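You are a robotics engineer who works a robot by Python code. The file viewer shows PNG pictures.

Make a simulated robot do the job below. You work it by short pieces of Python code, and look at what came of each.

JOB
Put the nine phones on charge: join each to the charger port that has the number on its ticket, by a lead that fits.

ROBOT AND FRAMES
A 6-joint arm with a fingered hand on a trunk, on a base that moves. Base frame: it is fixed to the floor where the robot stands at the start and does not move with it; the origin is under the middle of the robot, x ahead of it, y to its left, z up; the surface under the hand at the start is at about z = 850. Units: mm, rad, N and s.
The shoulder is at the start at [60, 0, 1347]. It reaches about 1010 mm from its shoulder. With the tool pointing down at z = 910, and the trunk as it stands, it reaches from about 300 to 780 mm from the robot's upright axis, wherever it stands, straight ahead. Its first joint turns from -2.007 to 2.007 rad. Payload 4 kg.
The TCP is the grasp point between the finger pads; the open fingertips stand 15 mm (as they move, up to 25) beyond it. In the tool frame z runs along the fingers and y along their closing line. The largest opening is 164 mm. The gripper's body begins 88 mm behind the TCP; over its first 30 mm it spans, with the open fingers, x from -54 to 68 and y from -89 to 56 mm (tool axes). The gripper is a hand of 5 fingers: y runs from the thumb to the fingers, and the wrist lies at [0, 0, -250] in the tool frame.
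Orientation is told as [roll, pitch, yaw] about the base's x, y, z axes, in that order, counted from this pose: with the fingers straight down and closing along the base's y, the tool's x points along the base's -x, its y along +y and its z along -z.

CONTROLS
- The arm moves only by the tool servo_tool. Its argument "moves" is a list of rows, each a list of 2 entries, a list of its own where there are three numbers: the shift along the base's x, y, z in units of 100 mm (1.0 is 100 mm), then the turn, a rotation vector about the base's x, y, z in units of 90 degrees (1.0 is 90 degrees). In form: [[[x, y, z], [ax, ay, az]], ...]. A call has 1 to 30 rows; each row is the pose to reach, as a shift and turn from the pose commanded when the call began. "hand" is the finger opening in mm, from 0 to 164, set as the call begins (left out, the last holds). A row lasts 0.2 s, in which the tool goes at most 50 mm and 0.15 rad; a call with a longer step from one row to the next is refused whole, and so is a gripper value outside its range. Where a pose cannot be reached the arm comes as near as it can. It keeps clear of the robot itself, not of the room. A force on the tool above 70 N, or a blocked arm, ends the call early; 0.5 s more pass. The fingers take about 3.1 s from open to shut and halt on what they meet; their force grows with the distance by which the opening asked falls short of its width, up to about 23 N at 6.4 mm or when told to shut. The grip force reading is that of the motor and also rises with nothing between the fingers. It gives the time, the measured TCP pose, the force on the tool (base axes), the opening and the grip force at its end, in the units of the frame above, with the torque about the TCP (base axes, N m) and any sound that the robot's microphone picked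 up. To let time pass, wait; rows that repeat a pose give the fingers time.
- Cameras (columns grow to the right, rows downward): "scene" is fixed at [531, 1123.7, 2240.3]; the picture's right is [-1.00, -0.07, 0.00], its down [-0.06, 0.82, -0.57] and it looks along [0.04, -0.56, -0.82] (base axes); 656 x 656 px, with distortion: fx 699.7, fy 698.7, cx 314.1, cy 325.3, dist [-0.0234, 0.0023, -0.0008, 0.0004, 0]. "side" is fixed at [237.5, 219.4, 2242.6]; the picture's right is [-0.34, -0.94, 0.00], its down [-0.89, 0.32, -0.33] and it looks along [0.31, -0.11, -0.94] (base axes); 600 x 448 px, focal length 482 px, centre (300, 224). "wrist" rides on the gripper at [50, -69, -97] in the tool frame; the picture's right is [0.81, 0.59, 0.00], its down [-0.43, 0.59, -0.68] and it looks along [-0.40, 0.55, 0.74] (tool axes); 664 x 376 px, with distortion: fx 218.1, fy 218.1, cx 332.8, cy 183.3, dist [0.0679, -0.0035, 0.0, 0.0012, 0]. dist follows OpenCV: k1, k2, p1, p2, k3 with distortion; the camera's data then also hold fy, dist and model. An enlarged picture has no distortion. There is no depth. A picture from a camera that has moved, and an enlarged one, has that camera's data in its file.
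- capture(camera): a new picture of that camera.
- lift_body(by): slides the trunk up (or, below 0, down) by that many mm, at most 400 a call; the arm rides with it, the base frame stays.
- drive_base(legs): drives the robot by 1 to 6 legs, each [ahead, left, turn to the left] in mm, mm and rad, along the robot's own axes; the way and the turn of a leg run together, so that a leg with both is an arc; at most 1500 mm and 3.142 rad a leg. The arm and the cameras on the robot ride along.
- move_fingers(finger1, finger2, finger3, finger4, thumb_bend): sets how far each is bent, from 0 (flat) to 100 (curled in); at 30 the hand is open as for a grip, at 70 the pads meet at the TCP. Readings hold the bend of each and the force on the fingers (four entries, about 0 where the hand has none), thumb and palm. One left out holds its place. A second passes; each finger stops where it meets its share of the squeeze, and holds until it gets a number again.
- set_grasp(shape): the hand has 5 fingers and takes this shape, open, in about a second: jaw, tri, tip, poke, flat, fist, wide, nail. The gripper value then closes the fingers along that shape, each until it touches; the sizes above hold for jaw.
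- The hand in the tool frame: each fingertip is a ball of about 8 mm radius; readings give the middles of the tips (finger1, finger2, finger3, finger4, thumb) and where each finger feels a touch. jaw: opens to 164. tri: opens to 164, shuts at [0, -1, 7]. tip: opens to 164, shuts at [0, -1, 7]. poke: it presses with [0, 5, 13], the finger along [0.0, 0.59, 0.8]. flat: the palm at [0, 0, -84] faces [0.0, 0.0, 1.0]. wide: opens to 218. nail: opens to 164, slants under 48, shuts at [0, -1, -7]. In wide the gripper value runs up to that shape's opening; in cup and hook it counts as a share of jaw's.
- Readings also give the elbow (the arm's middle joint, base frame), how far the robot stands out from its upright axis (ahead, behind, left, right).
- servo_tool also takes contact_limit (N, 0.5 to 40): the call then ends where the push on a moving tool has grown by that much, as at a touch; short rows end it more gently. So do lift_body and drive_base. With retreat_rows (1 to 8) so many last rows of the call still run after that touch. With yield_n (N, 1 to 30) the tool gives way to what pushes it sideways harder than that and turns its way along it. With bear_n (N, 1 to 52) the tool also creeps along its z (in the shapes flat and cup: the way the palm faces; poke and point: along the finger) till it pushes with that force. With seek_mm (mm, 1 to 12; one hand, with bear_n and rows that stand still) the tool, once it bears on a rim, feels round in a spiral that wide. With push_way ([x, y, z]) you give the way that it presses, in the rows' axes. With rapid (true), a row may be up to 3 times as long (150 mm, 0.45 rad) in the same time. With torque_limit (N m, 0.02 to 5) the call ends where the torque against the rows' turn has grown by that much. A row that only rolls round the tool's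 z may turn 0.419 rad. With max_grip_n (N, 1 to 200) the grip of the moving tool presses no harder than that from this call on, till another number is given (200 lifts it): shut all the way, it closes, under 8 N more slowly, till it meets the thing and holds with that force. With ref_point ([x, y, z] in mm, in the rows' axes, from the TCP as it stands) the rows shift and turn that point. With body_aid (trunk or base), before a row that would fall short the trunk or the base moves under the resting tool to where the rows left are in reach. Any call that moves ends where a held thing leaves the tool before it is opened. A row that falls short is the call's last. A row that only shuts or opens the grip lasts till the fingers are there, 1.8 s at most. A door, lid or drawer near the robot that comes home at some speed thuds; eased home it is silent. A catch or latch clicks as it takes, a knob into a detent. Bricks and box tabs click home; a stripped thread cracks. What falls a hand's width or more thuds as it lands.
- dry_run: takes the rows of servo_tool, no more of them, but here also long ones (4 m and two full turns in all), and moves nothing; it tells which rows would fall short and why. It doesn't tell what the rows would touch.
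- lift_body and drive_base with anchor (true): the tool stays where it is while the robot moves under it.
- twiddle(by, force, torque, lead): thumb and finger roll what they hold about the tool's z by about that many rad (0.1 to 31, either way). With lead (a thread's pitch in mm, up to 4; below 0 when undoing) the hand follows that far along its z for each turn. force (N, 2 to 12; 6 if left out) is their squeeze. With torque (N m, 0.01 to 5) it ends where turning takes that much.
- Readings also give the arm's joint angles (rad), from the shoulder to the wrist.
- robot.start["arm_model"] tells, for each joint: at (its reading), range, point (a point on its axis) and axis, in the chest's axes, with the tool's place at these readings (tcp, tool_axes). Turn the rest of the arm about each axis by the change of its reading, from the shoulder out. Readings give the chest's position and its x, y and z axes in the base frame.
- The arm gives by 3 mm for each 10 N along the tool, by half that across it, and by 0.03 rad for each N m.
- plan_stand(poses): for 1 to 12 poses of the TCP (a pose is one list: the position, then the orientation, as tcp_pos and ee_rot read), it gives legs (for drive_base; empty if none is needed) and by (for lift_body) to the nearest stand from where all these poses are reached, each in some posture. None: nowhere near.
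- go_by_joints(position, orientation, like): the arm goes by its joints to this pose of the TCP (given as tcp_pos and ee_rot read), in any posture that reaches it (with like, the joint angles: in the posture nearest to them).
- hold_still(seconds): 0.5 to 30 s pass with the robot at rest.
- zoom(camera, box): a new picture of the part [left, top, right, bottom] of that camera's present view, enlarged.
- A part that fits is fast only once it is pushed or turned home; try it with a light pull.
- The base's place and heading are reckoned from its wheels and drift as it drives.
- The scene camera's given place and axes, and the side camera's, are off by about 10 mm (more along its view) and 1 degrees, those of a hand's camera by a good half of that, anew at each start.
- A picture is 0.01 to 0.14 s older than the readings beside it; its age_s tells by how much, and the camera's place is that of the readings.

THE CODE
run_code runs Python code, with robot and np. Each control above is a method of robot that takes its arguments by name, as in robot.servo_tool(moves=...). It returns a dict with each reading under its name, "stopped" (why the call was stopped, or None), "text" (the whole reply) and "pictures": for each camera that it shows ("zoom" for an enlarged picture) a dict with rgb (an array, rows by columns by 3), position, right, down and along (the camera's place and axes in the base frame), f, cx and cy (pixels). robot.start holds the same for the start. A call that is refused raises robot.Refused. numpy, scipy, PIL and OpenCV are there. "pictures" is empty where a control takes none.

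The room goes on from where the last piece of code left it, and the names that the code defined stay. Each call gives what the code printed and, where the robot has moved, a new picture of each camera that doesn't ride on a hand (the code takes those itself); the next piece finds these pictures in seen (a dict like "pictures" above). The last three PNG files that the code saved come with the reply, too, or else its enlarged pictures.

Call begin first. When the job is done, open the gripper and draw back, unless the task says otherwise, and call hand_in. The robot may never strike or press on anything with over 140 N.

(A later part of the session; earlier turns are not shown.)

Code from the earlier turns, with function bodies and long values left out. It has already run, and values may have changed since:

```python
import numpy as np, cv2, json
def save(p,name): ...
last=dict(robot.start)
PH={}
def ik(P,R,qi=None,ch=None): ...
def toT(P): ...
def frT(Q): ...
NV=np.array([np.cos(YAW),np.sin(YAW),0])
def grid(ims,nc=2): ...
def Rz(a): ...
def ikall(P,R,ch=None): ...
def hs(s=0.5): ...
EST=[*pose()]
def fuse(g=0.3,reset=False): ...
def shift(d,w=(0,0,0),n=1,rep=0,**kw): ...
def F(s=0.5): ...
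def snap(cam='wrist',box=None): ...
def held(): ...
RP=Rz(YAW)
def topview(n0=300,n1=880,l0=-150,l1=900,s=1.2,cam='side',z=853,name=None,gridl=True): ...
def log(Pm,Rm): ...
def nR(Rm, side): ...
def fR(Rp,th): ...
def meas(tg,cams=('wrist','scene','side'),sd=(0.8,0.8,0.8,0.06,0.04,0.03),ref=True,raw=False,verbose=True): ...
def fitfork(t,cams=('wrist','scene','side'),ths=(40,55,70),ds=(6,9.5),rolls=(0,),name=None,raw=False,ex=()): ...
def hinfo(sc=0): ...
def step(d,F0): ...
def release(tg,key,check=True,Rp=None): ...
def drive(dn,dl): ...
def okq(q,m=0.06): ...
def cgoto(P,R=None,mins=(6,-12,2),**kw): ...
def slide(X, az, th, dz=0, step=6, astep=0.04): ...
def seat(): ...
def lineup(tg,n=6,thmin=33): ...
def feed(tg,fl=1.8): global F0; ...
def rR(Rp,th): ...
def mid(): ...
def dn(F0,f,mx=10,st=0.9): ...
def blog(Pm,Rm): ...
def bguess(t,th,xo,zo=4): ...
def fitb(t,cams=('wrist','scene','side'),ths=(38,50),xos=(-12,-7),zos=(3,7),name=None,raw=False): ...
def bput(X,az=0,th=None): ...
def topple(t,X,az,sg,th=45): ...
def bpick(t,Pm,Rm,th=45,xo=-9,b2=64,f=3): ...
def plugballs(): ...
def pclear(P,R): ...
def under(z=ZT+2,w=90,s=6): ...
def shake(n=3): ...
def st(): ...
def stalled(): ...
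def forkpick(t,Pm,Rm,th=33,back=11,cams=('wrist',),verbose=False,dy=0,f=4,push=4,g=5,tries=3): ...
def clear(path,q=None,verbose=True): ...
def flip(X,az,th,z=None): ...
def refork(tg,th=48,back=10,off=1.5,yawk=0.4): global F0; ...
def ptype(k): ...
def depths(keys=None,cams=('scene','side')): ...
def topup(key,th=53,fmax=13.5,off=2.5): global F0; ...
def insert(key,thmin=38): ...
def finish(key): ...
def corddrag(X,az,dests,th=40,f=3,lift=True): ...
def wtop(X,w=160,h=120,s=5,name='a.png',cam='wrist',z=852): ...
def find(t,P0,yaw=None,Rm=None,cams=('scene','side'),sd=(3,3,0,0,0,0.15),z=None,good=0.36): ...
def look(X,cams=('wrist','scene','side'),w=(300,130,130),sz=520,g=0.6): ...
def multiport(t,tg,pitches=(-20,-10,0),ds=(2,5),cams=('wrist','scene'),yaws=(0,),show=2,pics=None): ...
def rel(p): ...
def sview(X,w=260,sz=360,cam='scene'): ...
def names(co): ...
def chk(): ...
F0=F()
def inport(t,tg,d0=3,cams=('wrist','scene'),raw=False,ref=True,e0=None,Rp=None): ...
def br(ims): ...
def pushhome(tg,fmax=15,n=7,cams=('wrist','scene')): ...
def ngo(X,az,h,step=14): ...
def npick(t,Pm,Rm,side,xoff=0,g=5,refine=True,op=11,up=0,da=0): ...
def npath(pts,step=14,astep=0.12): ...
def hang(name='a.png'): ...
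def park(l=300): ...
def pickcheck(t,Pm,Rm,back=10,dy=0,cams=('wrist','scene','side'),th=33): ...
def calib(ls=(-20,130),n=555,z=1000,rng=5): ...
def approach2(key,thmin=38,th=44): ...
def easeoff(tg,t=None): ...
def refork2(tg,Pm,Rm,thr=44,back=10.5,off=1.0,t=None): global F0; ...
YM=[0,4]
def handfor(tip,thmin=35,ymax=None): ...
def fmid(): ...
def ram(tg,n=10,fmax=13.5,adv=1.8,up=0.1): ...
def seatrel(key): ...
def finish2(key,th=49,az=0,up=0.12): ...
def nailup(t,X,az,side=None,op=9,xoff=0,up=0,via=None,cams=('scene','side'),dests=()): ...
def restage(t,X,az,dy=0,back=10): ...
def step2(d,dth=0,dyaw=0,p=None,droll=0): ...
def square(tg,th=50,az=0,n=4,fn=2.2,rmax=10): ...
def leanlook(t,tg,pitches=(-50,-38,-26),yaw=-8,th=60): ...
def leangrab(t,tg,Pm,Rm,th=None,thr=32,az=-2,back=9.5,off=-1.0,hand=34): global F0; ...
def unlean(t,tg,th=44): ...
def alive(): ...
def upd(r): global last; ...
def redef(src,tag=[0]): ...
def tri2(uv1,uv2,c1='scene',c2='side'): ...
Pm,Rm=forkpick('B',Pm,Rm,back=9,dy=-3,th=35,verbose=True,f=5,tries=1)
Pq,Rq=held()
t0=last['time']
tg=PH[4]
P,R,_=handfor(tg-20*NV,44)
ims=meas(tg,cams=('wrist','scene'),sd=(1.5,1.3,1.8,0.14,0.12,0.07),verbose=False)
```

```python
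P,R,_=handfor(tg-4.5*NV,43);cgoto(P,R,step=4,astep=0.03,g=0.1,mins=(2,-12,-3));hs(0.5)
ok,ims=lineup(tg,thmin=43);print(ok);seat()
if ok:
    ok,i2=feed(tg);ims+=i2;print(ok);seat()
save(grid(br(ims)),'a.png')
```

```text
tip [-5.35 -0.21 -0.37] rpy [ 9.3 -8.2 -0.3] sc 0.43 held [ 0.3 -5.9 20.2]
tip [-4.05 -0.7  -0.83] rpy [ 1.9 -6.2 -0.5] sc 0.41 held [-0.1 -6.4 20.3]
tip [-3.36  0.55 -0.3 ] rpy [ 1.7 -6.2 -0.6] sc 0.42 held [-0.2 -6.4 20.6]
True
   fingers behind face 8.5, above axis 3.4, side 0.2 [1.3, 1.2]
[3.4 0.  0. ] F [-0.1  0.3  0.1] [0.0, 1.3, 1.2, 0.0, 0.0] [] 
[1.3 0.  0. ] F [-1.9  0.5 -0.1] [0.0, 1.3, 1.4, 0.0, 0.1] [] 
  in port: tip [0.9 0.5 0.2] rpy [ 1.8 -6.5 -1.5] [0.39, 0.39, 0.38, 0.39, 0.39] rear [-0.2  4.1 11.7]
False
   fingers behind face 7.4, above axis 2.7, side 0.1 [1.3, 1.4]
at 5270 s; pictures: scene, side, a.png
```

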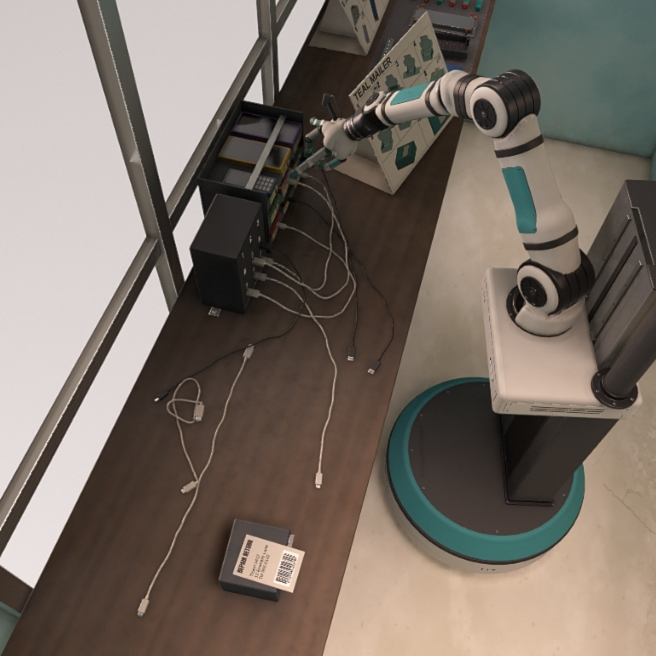

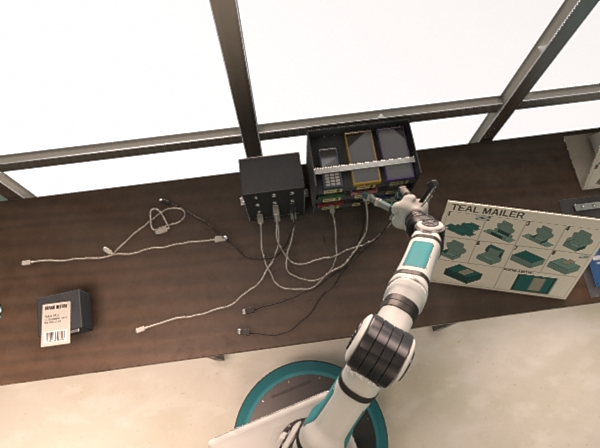

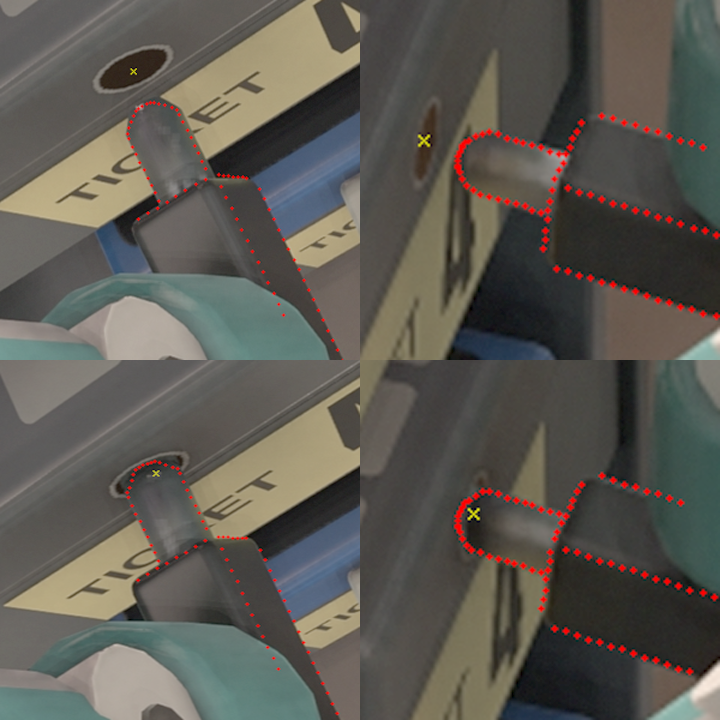

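```python
step([0.6,-0.9,1.2],F0);step([0.9,-0.3,1.3],F0);Fm,h,r=step([1.0,0,0.5],F0)
ims=inport('B',tg,2.5);seat()
save(grid(br(ims)),'a.png')
```

```text
[ 0.6 -0.9  1.2] F [-1.2 -0.   0.1] [0.0, 1.3, 1.2, 0.1, 0.0] [] 
[ 0.9 -0.3  1.3] F [-0.6  0.4  0.6] [0.0, 1.1, 1.1, 0.0, 0.1] [] 
[1.  0.  0.5] F [-2.9 -0.1  0. ] [0.1, 2.0, 2.5, 0.1, 0.0] [] 
  in port: tip [ 1.3 -0.1 -0.2] rpy [-0.4 -6.3  1.1] [np.float64(0.33), 0.41, 0.43] rear [-1.2  7.5 14.1]
   fingers behind face 7.0, above axis 6.8, side 1.5 [2.0, 2.5]
at 5280 s; pictures: scene, side, a.png
```

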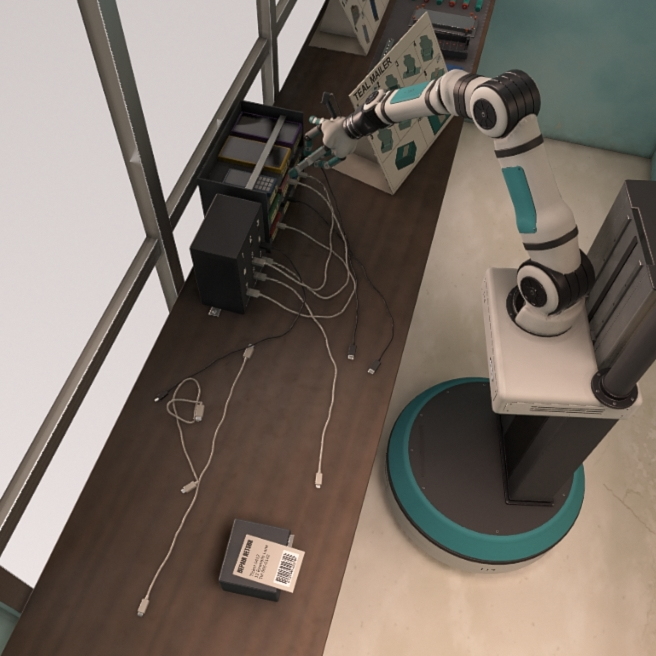

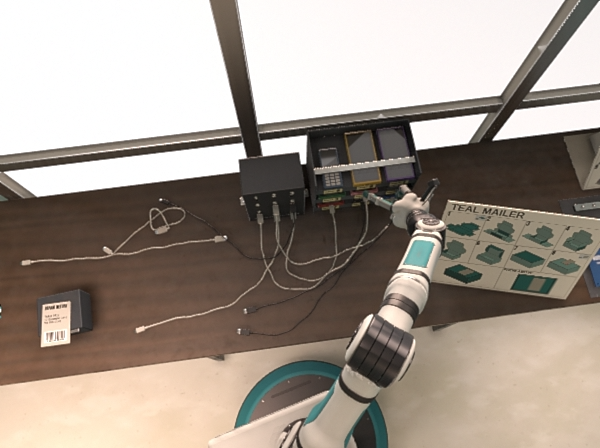

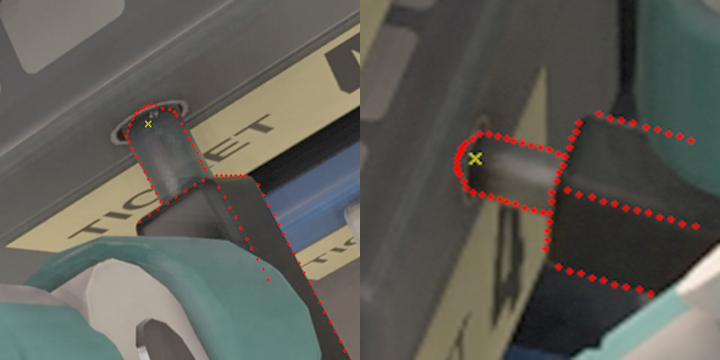

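```python
for k in range(3):
    r=shift(frT([1.4,0,0.5]),rep=1,g=0.0);ff=last['finger forces'];print(ff[:5],toT(np.array(last.get('mean force') or last['wrist_force'])).round(1))
    if ff[1]+ff[2]>9 or ff[1]+ff[2]<0.5: break
ims=inport('B',tg,2.5);seat()
save(grid(br(ims)),'a.png')
```

```text
[0.0, 2.5, 2.8, 0.0, 0.0] [-3.5  0.3 -0.4]
[0.1, 2.9, 3.3, 0.1, 0.0] [-4.8 -0.6 -0.4]
[0.0, 3.4, 4.0, 0.1, 0.1] [-5.7  0.4 -0.5]
  in port: tip [ 2.7  0.3 -0.2] rpy [-2.4 -3.7  1.2] [0.43, np.float64(0.39)] rear [-0.9  9.  13.2]
   fingers behind face 6.2, above axis 5.4, side 0.9 [3.4, 4.0]
at 5287 s; pictures: scene, side, a.png
```

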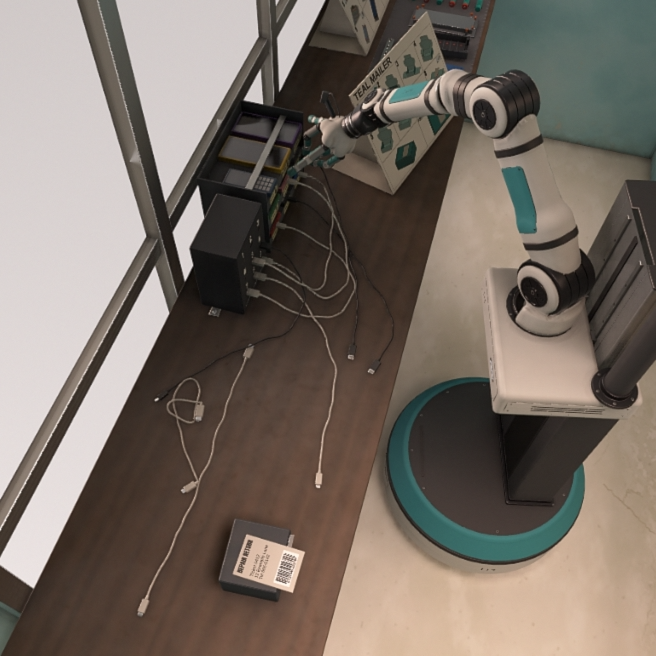

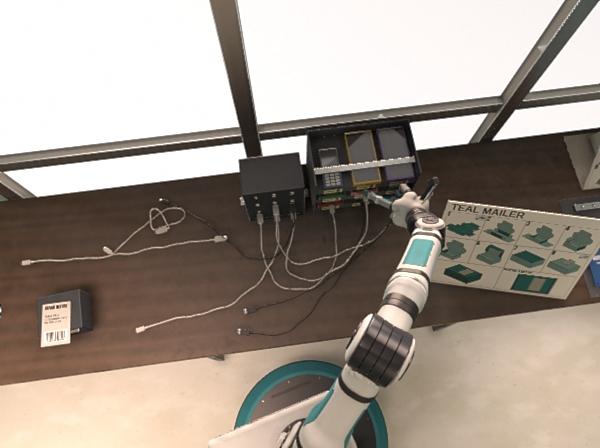

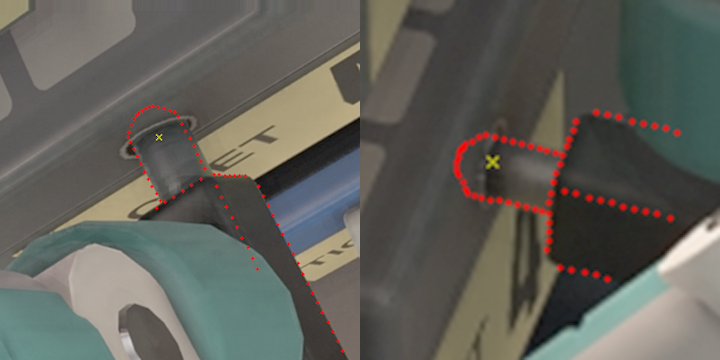

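```python
sn=ram(tg,n=8,up=0.33)
hs();ims=inport('B',tg,6);seat();st()
save(grid(br(ims)),'a.png')
```

```text
F [-6.2 -0.3 -0.9] [0.1, 3.9, 4.3, 0.0, 0.0] [] 
  F [-7.9  0.3  0.7] [0.0, 4.8, 5.0, 0.0, 0.0] [] 
  F [-10.6  -1.1   0.9] [0.1, 6.8, 5.8, 0.0, 0.0] [] 
  F [-13.5  -0.1   0.3] [0.0, 7.1, 7.1, 0.0, 0.0] [] 
  F [-15.6  -1.2   0.3] [0.0, 8.2, 7.8, 0.0, 0.0] [] 
  F [-17.5  -0.6   1.3] [0.0, 8.8, 8.5, 0.0, 0.0] [] 
  in port: tip [ 3.8  0.2 -1.6] rpy [-0.9 -4.5  0.6] [np.float64(0.3), np.float64(0.31), np.float64(0.38), np.float64(0.38)] rear [-1.3 14.2 14.8]
   fingers behind face 4.5, above axis 6.4, side 1.4 [8.8, 8.6]
    [16.0, 66.0, 66.0, 23.0, 68.0] [[7.9, 13.3, 7.0], [-8.0, 14.3, 7.0]] [0.4, -7.3, 3.8] [8.8, 8.6] 5.1 12.8
at 5297 s; pictures: scene, side, a.png
```

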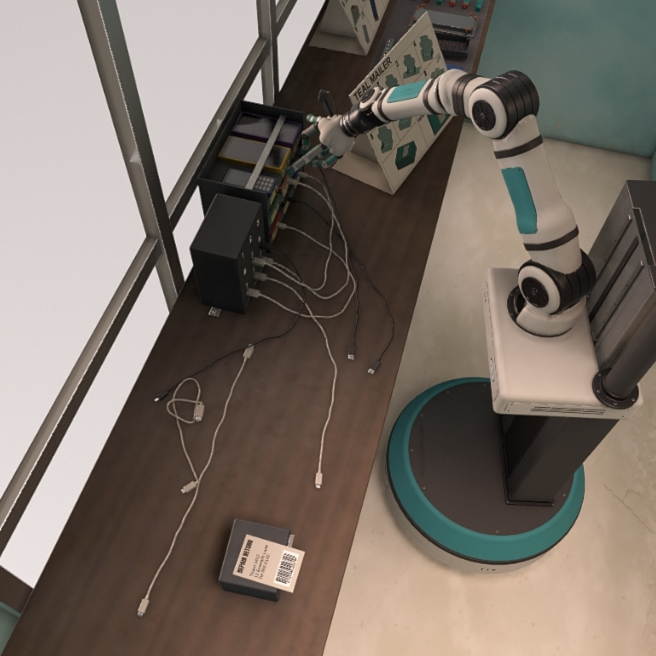

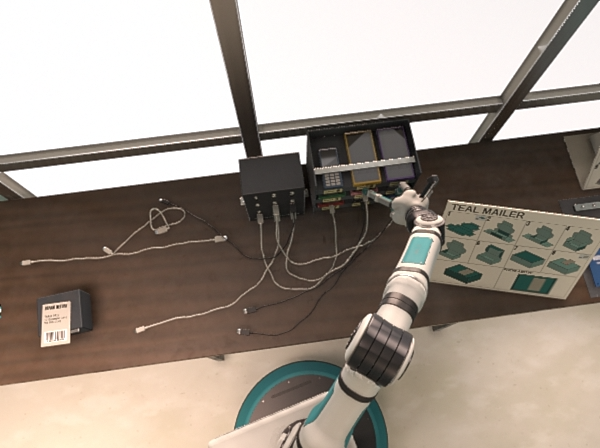

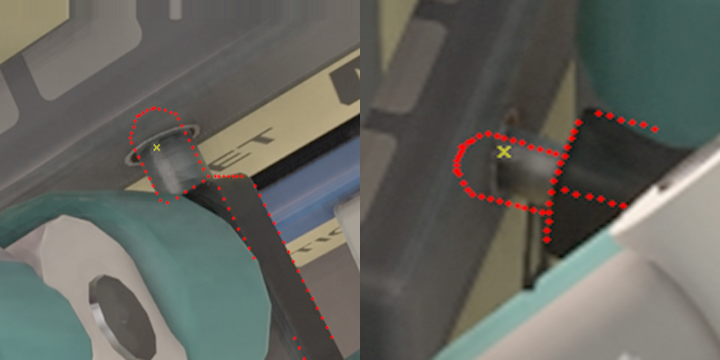

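```python
for k in range(3):
    Fm,h,r=step([-0.5,0,1.5],F0)
    if h or Fm[0]>-8: break
ims=inport('B',tg,5);seat();st()
save(grid(br(ims)),'a.png')
```

```text
[-0.5  0.   1.5] F [-14.6   0.3   0.8] [0.1, 7.3, 7.6, 0.3, 0.1] [] 
   [sound] 5301.7 heard: snap
[-0.5  0.   1.5] F [-11.6  -0.2   0.2] [0.1, 4.3, 5.8, 2.3, 0.1] ['heard: snap'] 
  in port: tip [ 6.5 -0.3 -3.7] rpy [-2.4  9.9  5.2] [np.float64(0.17), np.float64(0.13), np.float64(0.11), np.float64(0.01)] rear [-1.8 13.8 15.7]
   fingers behind face 7.2, above axis 7.0, side 1.4 [4.3, 5.8]
    [16.0, 67.0, 67.0, 22.0, 68.0] [[7.4, 11.9, 6.0], [-7.6, 13.1, 5.6]] [0.4, -7.3, 3.8] [4.3, 5.8] 4.6 12.4
at 5305 s; pictures: scene, side, a.png
```

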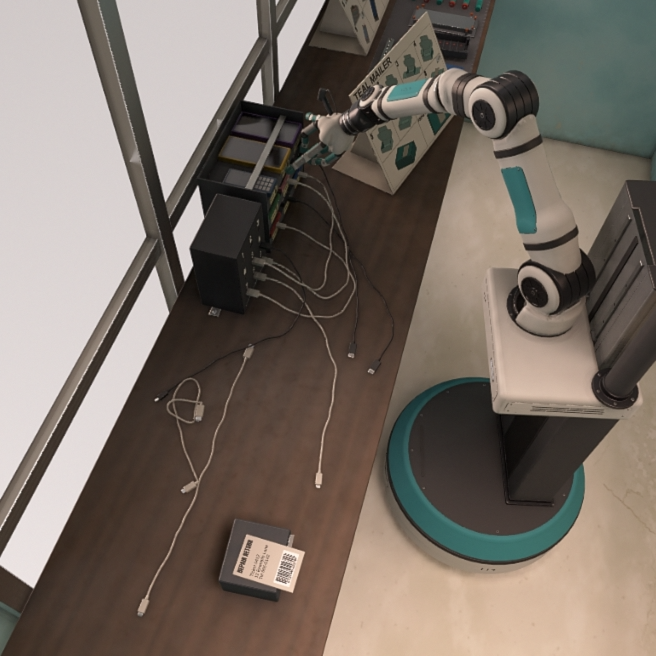

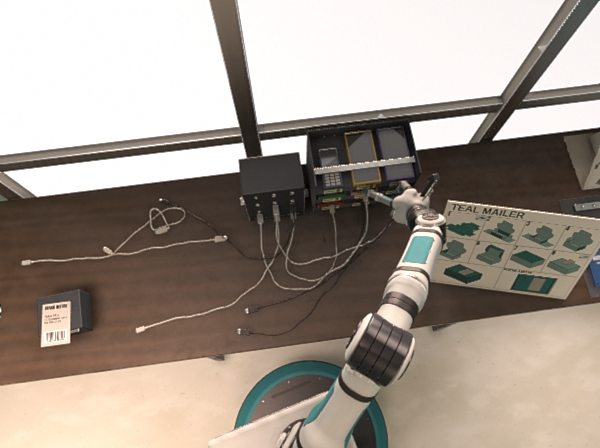

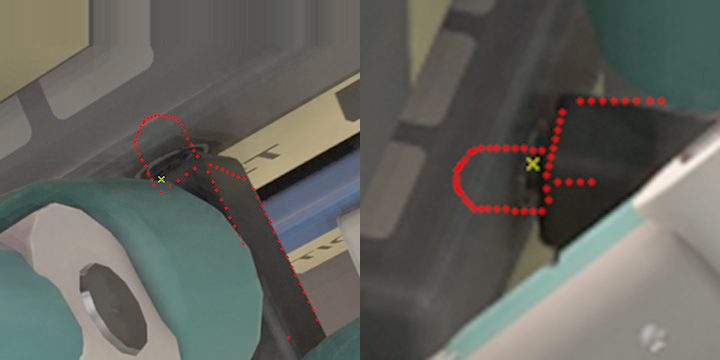

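```python
for k in range(2):
    Fm,h,r=step([1.2,0,-0.4],F0)
    if Fm[0]<-16 or last['finger forces'][3]>5: break
ims=release(tg,('p',4));cgoto(EST[0]+frT([-40,15,35]),step=20,mins=(2,-12,-3));hs()
ims+=depths([('p',4),('p',5),('p',9),('c',5),('c',9),('p',2)])
save(grid(br(ims[:2])),'a.png');save(np.hstack(ims[2:]),'b.png')
```

```text
[ 1.2  0.  -0.4] F [-12.5  -1.3   1.4] [0.0, 4.6, 5.6, 3.7, 0.0] [] 
[ 1.2  0.  -0.4] F [-13.1  -1.3   1.2] [0.0, 4.7, 5.3, 4.4, 0.0] [] 
  in port: tip [10.1  0.3  0.5] rpy [ 7.6 -2.6  0. ] [0.46, 0.45] rear [-0.5 14.4 40.6]
[]
('c', 5) tip [ 9.6 -0.1 -0.1] of 9.2 [-0.2 -0.7  0. ] 0.55
('c', 9) tip [ 9.1 -0.1  0.4] of 9.2 [-0.  -2.4 -1.6] 0.36
('p', 2) tip [ 9.1 -0.4 -0.6] of 9 [-0.   1.2 -1.3] 0.29
('p', 4) tip [10.4 -0.8 -0.9] of 9 [-0.6  0.4 -0.5] 0.3
('p', 5) tip [ 7.2 -0.2 -0.1] of 7 [-0.5 -1.4 -1.1] 0.46
('p', 9) tip [ 6.8 -0.5 -0.2] of 7 [ 0.4 -0.2 -1.5] 0.41
at 5317 s; pictures: scene, side, a.png, b.png
```

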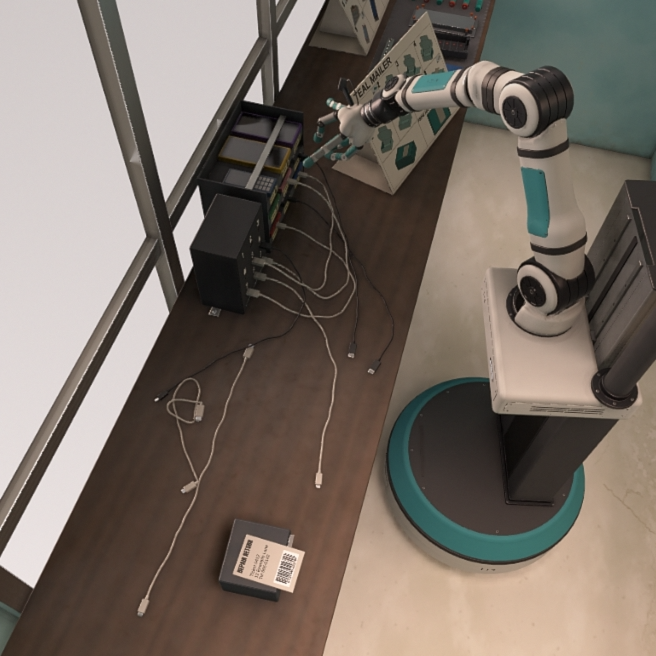

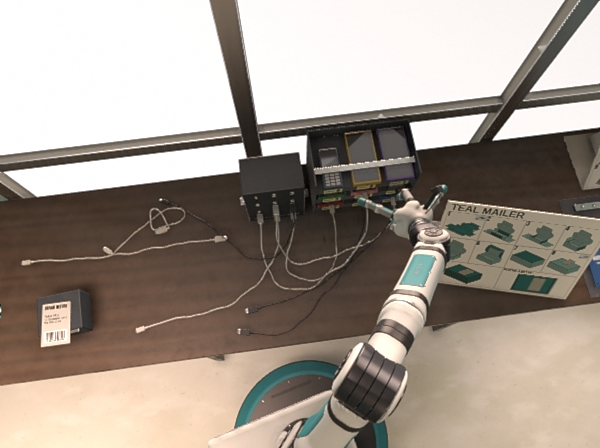

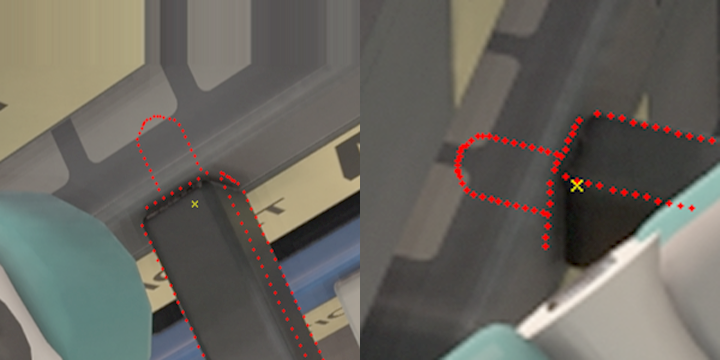

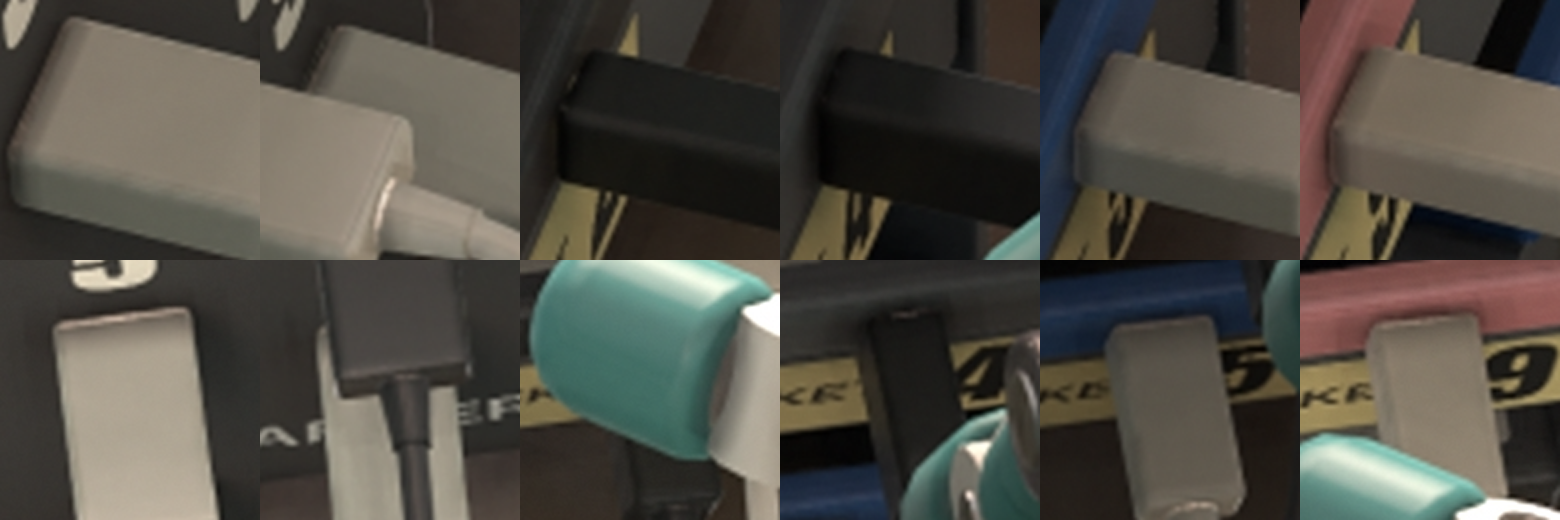

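```python
cgoto(frT([520,-20,1060]),fR(RP,52),step=20);hs()
drive(0,280)
calib(ls=(300,170),n=560,z=1030)
cgoto(frT([520,60,1100]),step=25);hs()
topview(280,880,-150,900,s=1.2,cam='scene',name='a.png');topview(280,880,-150,900,s=1.2,cam='side',name='b.png')
```

```text
None [96.6, 530.4, 0.033] [ 519.69  262.2  1061.61] []
[('c', 1), ('c', 4)]
[('c', 3), ('c', 2), ('c', 1)]
5 odo [-0.74 -1.04 -0.04] 2.0 mrad rms 0.21
at 5328 s; pictures: scene, side, a.png, b.png
```

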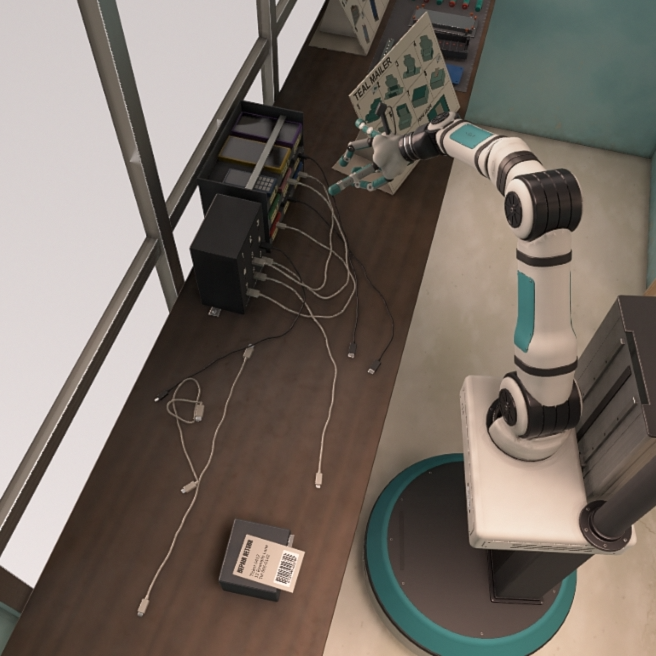

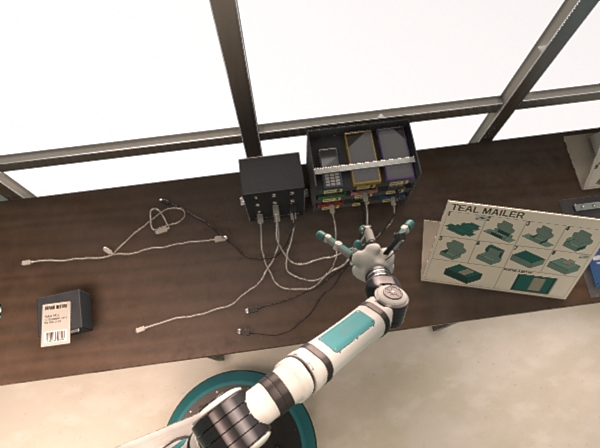

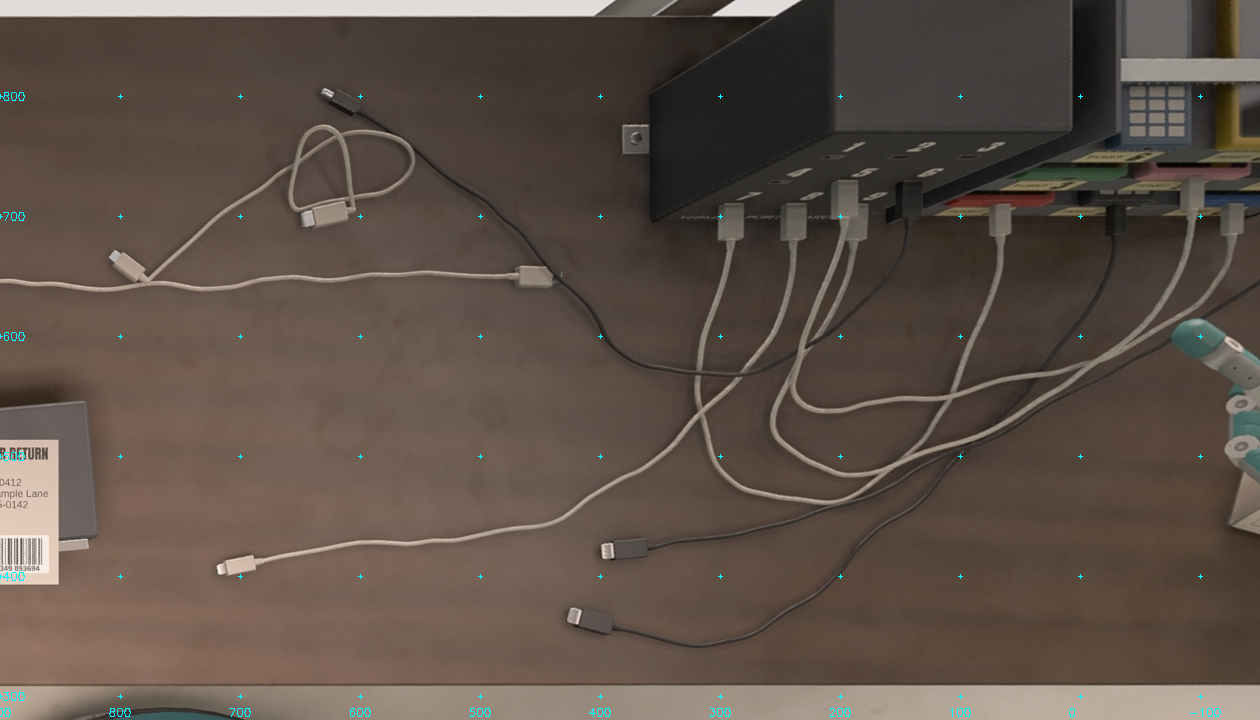

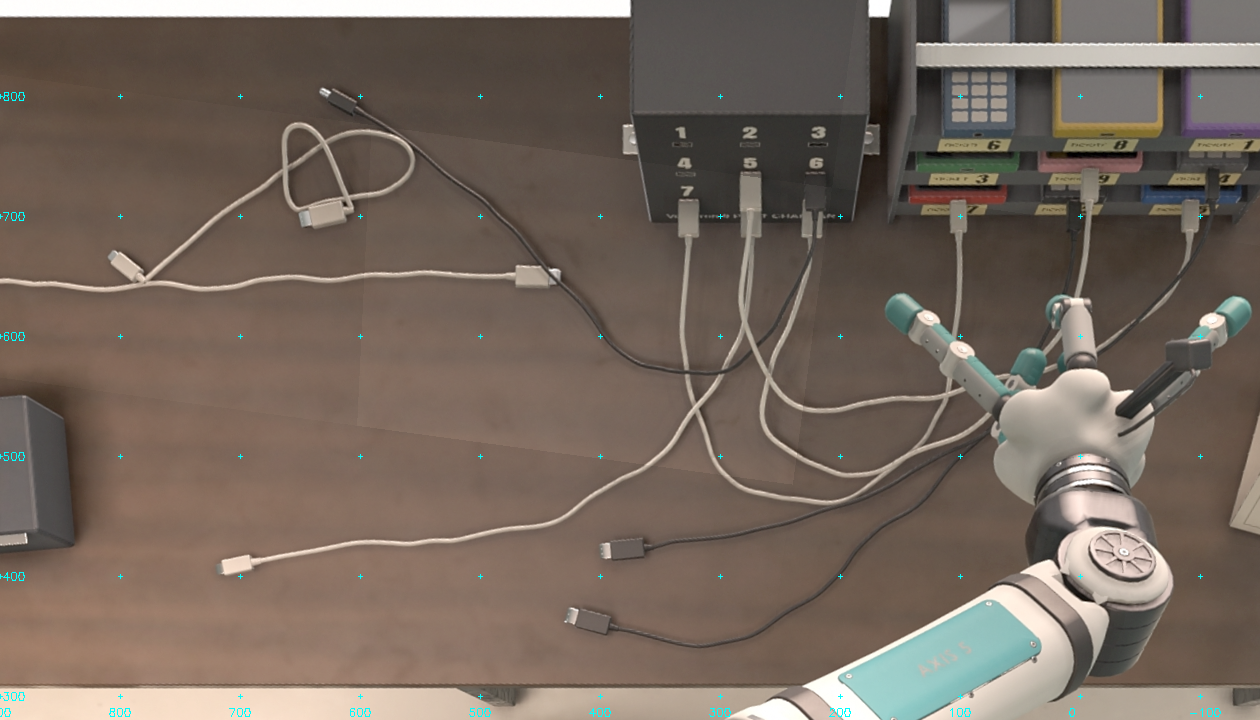

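```python
cgoto(frT([480,250,1100]),step=25)
Pm0=frT([422,375,854]);Rm0=RP@Rz(np.radians(96))
D_=[((410,200),100),((400,30),110),((340,90),60),((400,140),0)]
for side in (1,-1):
    R=nR(Rm0,side);qs=ikall(Pm0+[0,0,75],R)
    for q in qs:
        print(side,q.round(2));qq=q
        for X,az in D_:
            qq,e=ik(frT([X[0],X[1],950]),nR(RP@Rz(np.radians(az)),side),qq);print('   ',qq.round(2),round(e,2),okq(qq,0.02))
save(snap('wrist'),'a.png')
```

```text
1 [ 0.67  0.25  0.    2.19 -0.    0.7  -0.53]
    [ 1.    0.41  0.    1.88 -0.    0.85 -0.93] 0.0 True
    [ 1.21  0.72  0.    1.39 -0.    1.04 -1.32] 0.0 True
    [ 1.24  0.51  0.    1.74 -0.    0.9  -0.47] 0.0 True
    [ 1.09  0.5   0.    1.75 -0.    0.89  0.72] 0.0 True
-1 [ 0.67  0.25  0.    2.19 -0.    0.7   2.61]
    [ 1.    0.41  0.    1.88 -0.    0.85  2.21] 0.0 True
    [ 1.21  0.72  0.    1.39 -0.    1.04  1.82] 0.0 True
    [ 1.24  0.51  0.    1.74 -0.    0.9   2.67] 0.0 True
    [1.27 0.4  0.   2.03 0.63 0.57 3.  ] 90.56 False
at 5331 s; pictures: scene, side, a.png
```

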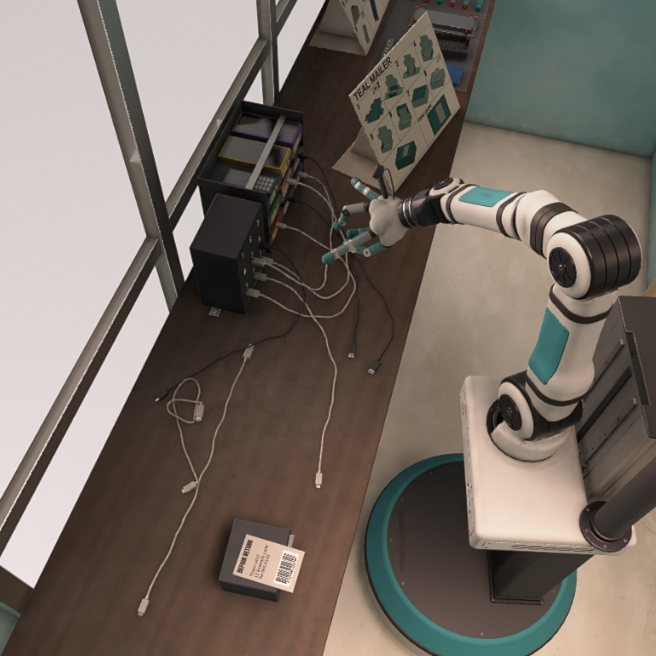

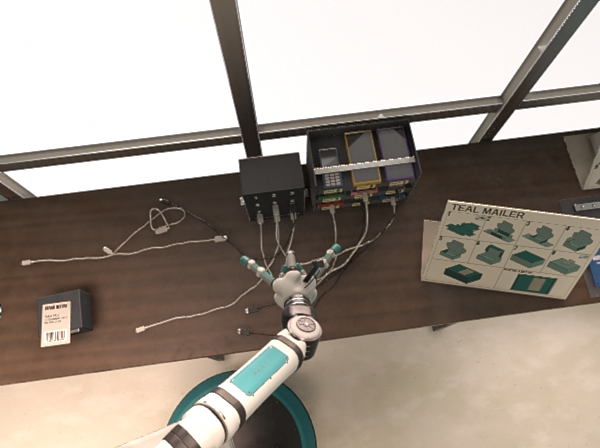

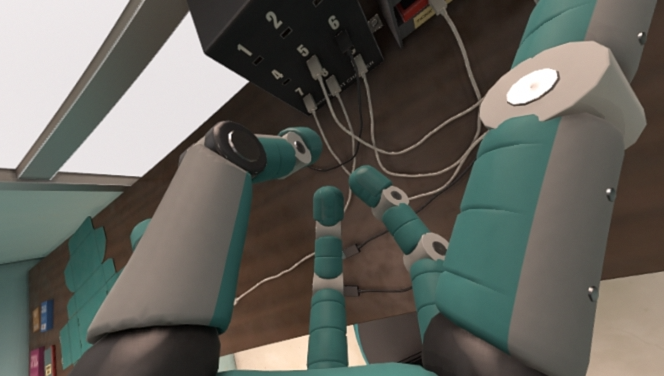

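```python
ok=nailup('A',(422,375),96,side=1,via=(420,330,1050),cams=('scene',));print(ok)
if ok:
    npath([((420,345),96,70),((410,200),100,220),((390,40),110,280)])
    topview(280,740,-150,650,s=1.3,cam='scene',name='b.png')
```

```text
find A [421.79 377.   854.  ] [ 0.   0.  95.1] 0.45 2
Traceback (most recent call last):
  File "code180", line 4, in mv
    r=move(P,R,like=q,**kw)
  File "code120", line 11, in move
    return follow(pa)
  File "code83", line 21, in follow
    r=run_rows(rows,**kw)
  File "code135", line 9, in run_rows
    r=upd(robot.servo_tool(moves=[[(ODO[0].T@np.array(d,float)/100).tolist(),(ODO[0].T@np.array(w,float)/(np.pi/2)).tolist()] for d,w in rows],**kw))
          ~~~~~~~~~~~~~~~~^^^^^^^^^^^^^^^^^^^^^^^^^^^^^^^^^^^^^^^^^^^^^^^^^^^^^^^^^^^^^^^^^^^^^^^^^^^^^^^^^^^^^^^^^^^^^^^^^^^^^^^^^^^^^^^^^^^^^^^^^^
Refused: row 1 steps farther than a row can; nothing moved
at 5334 s; pictures: scene, side, 9749_zoom.png
```

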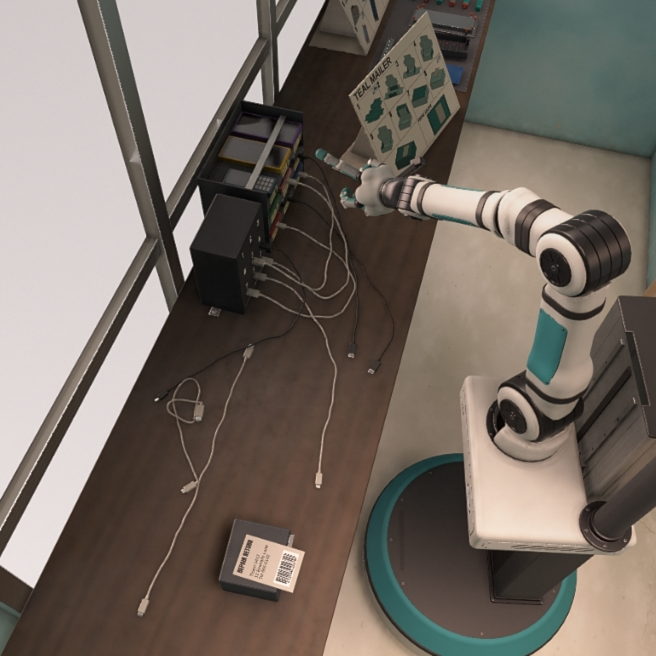

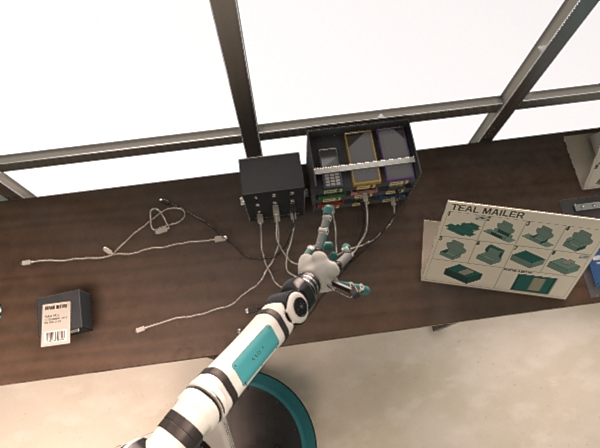

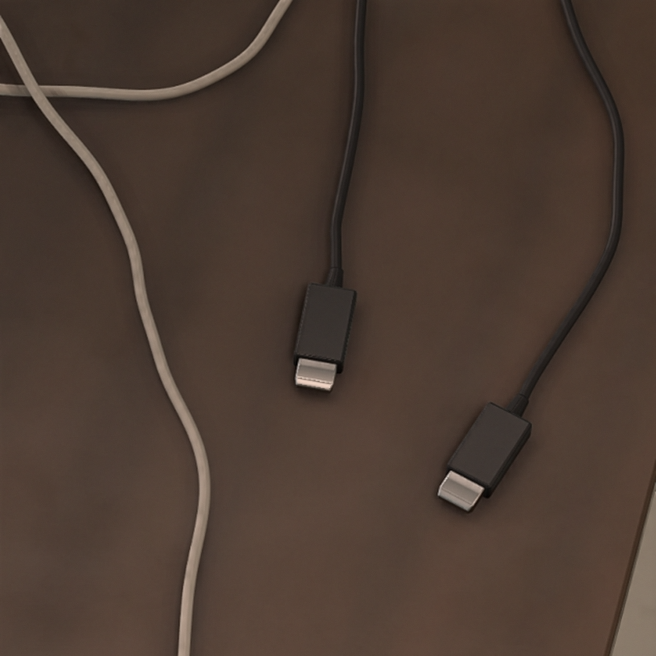

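```python
hs();fuse(reset=True);print(last['joint angles'],toT(EST[0]).round())
ok=nailup('A',(422,376),95,side=1,via=(420,330,1050),cams=('scene',));print(ok)
if ok:
    npath([((420,345),96,70),((410,200),100,220),((390,40),110,280)])
    topview(280,740,-150,650,s=1.3,cam='scene',name='b.png')
```

```text
[0.991, 0.051, 0.0, 2.155, -0.932, -0.009, -1.531] [ 490.  137. 1126.]
find A [421.72 377.03 854.  ] [ 0.   0.  95.2] 0.46 2
find A [417.1  374.65 854.  ] [ 0.   0.  94.7] 0.34 2
down [418.9 375.3 847.3] [0.0, 2.1, 1.3, 0.0, 0.8, 0.0]
held 16.5 [0.1, 2.1, 2.1, 0.0, 4.1, 0.1] None
[ 0.68  0.38  0.    2.21  0.    0.55 -0.52]
True
npath [ 390.   40. 1130.] [ 1.22  0.52  0.    1.25 -0.    1.38 -1.32] 16.8 [0.0, 2.8, 2.0, 0.0, 5.0] None
at 5367 s; pictures: scene, side, a.png, b.png
```

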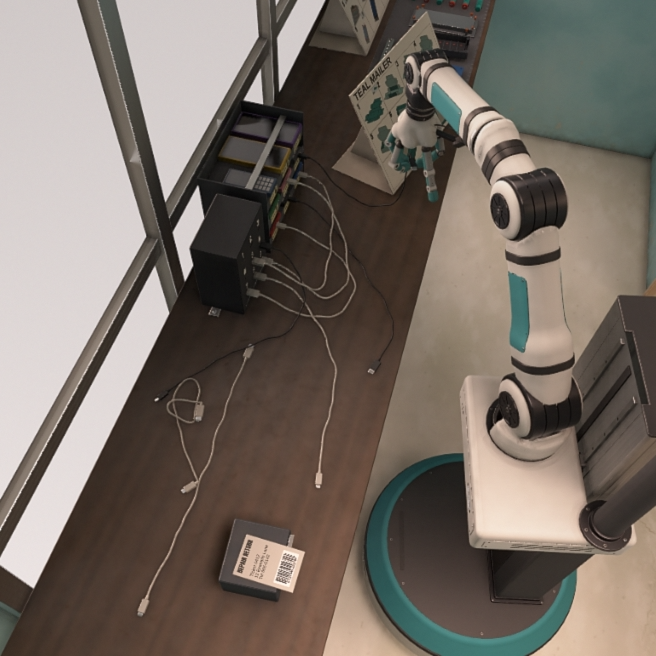

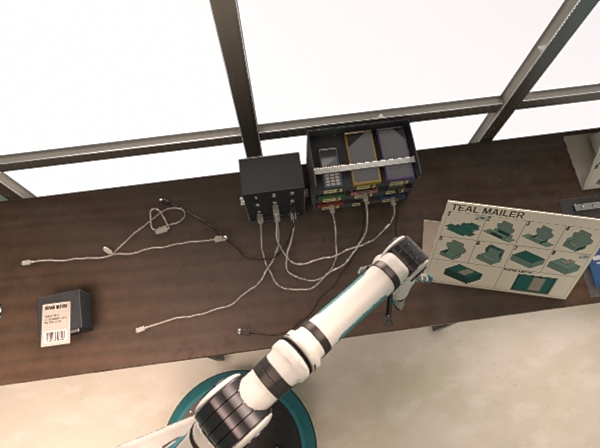

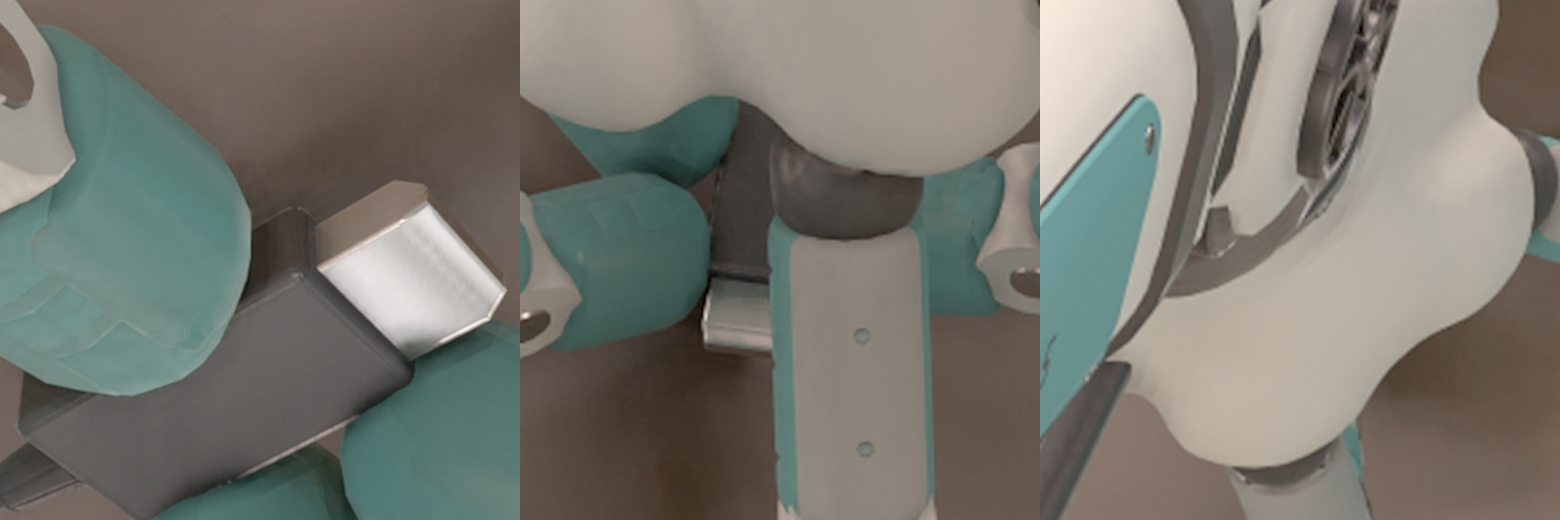

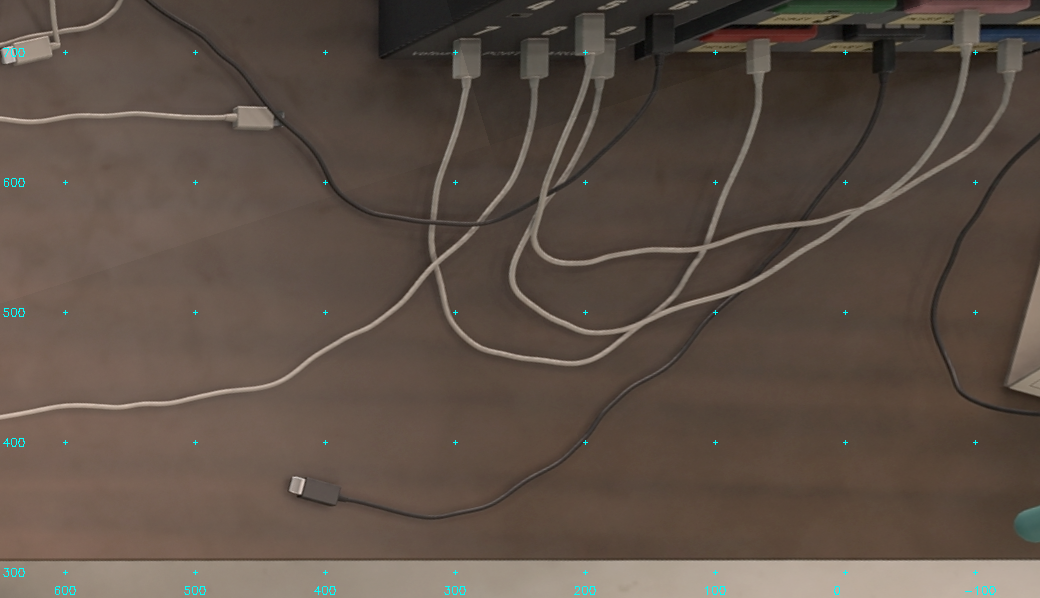

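```python
npath([((345,20),110,200),((330,65),85,125),((345,112),45,65),((375,128),15,35),((402,130),3,20)])
topview(280,740,-150,650,s=1.3,cam='scene',name='c.png')
Pm,Rm=restage('A',(404,130),3)
```

```text
npath [402. 131. 871.] [ 1.1   0.64  0.    1.74 -0.    0.76  0.66] 16.4 [0.0, 2.1, 1.9, 0.0, 4.1] None
[ 1.36  0.41  0.    2.01 -2.23 -0.69 -1.88]
find A [406.47 140.81 854.  ] [ 0.   0.  34.2] 0.38 4
at 5398 s; pictures: scene, side, c.png, b.png
```

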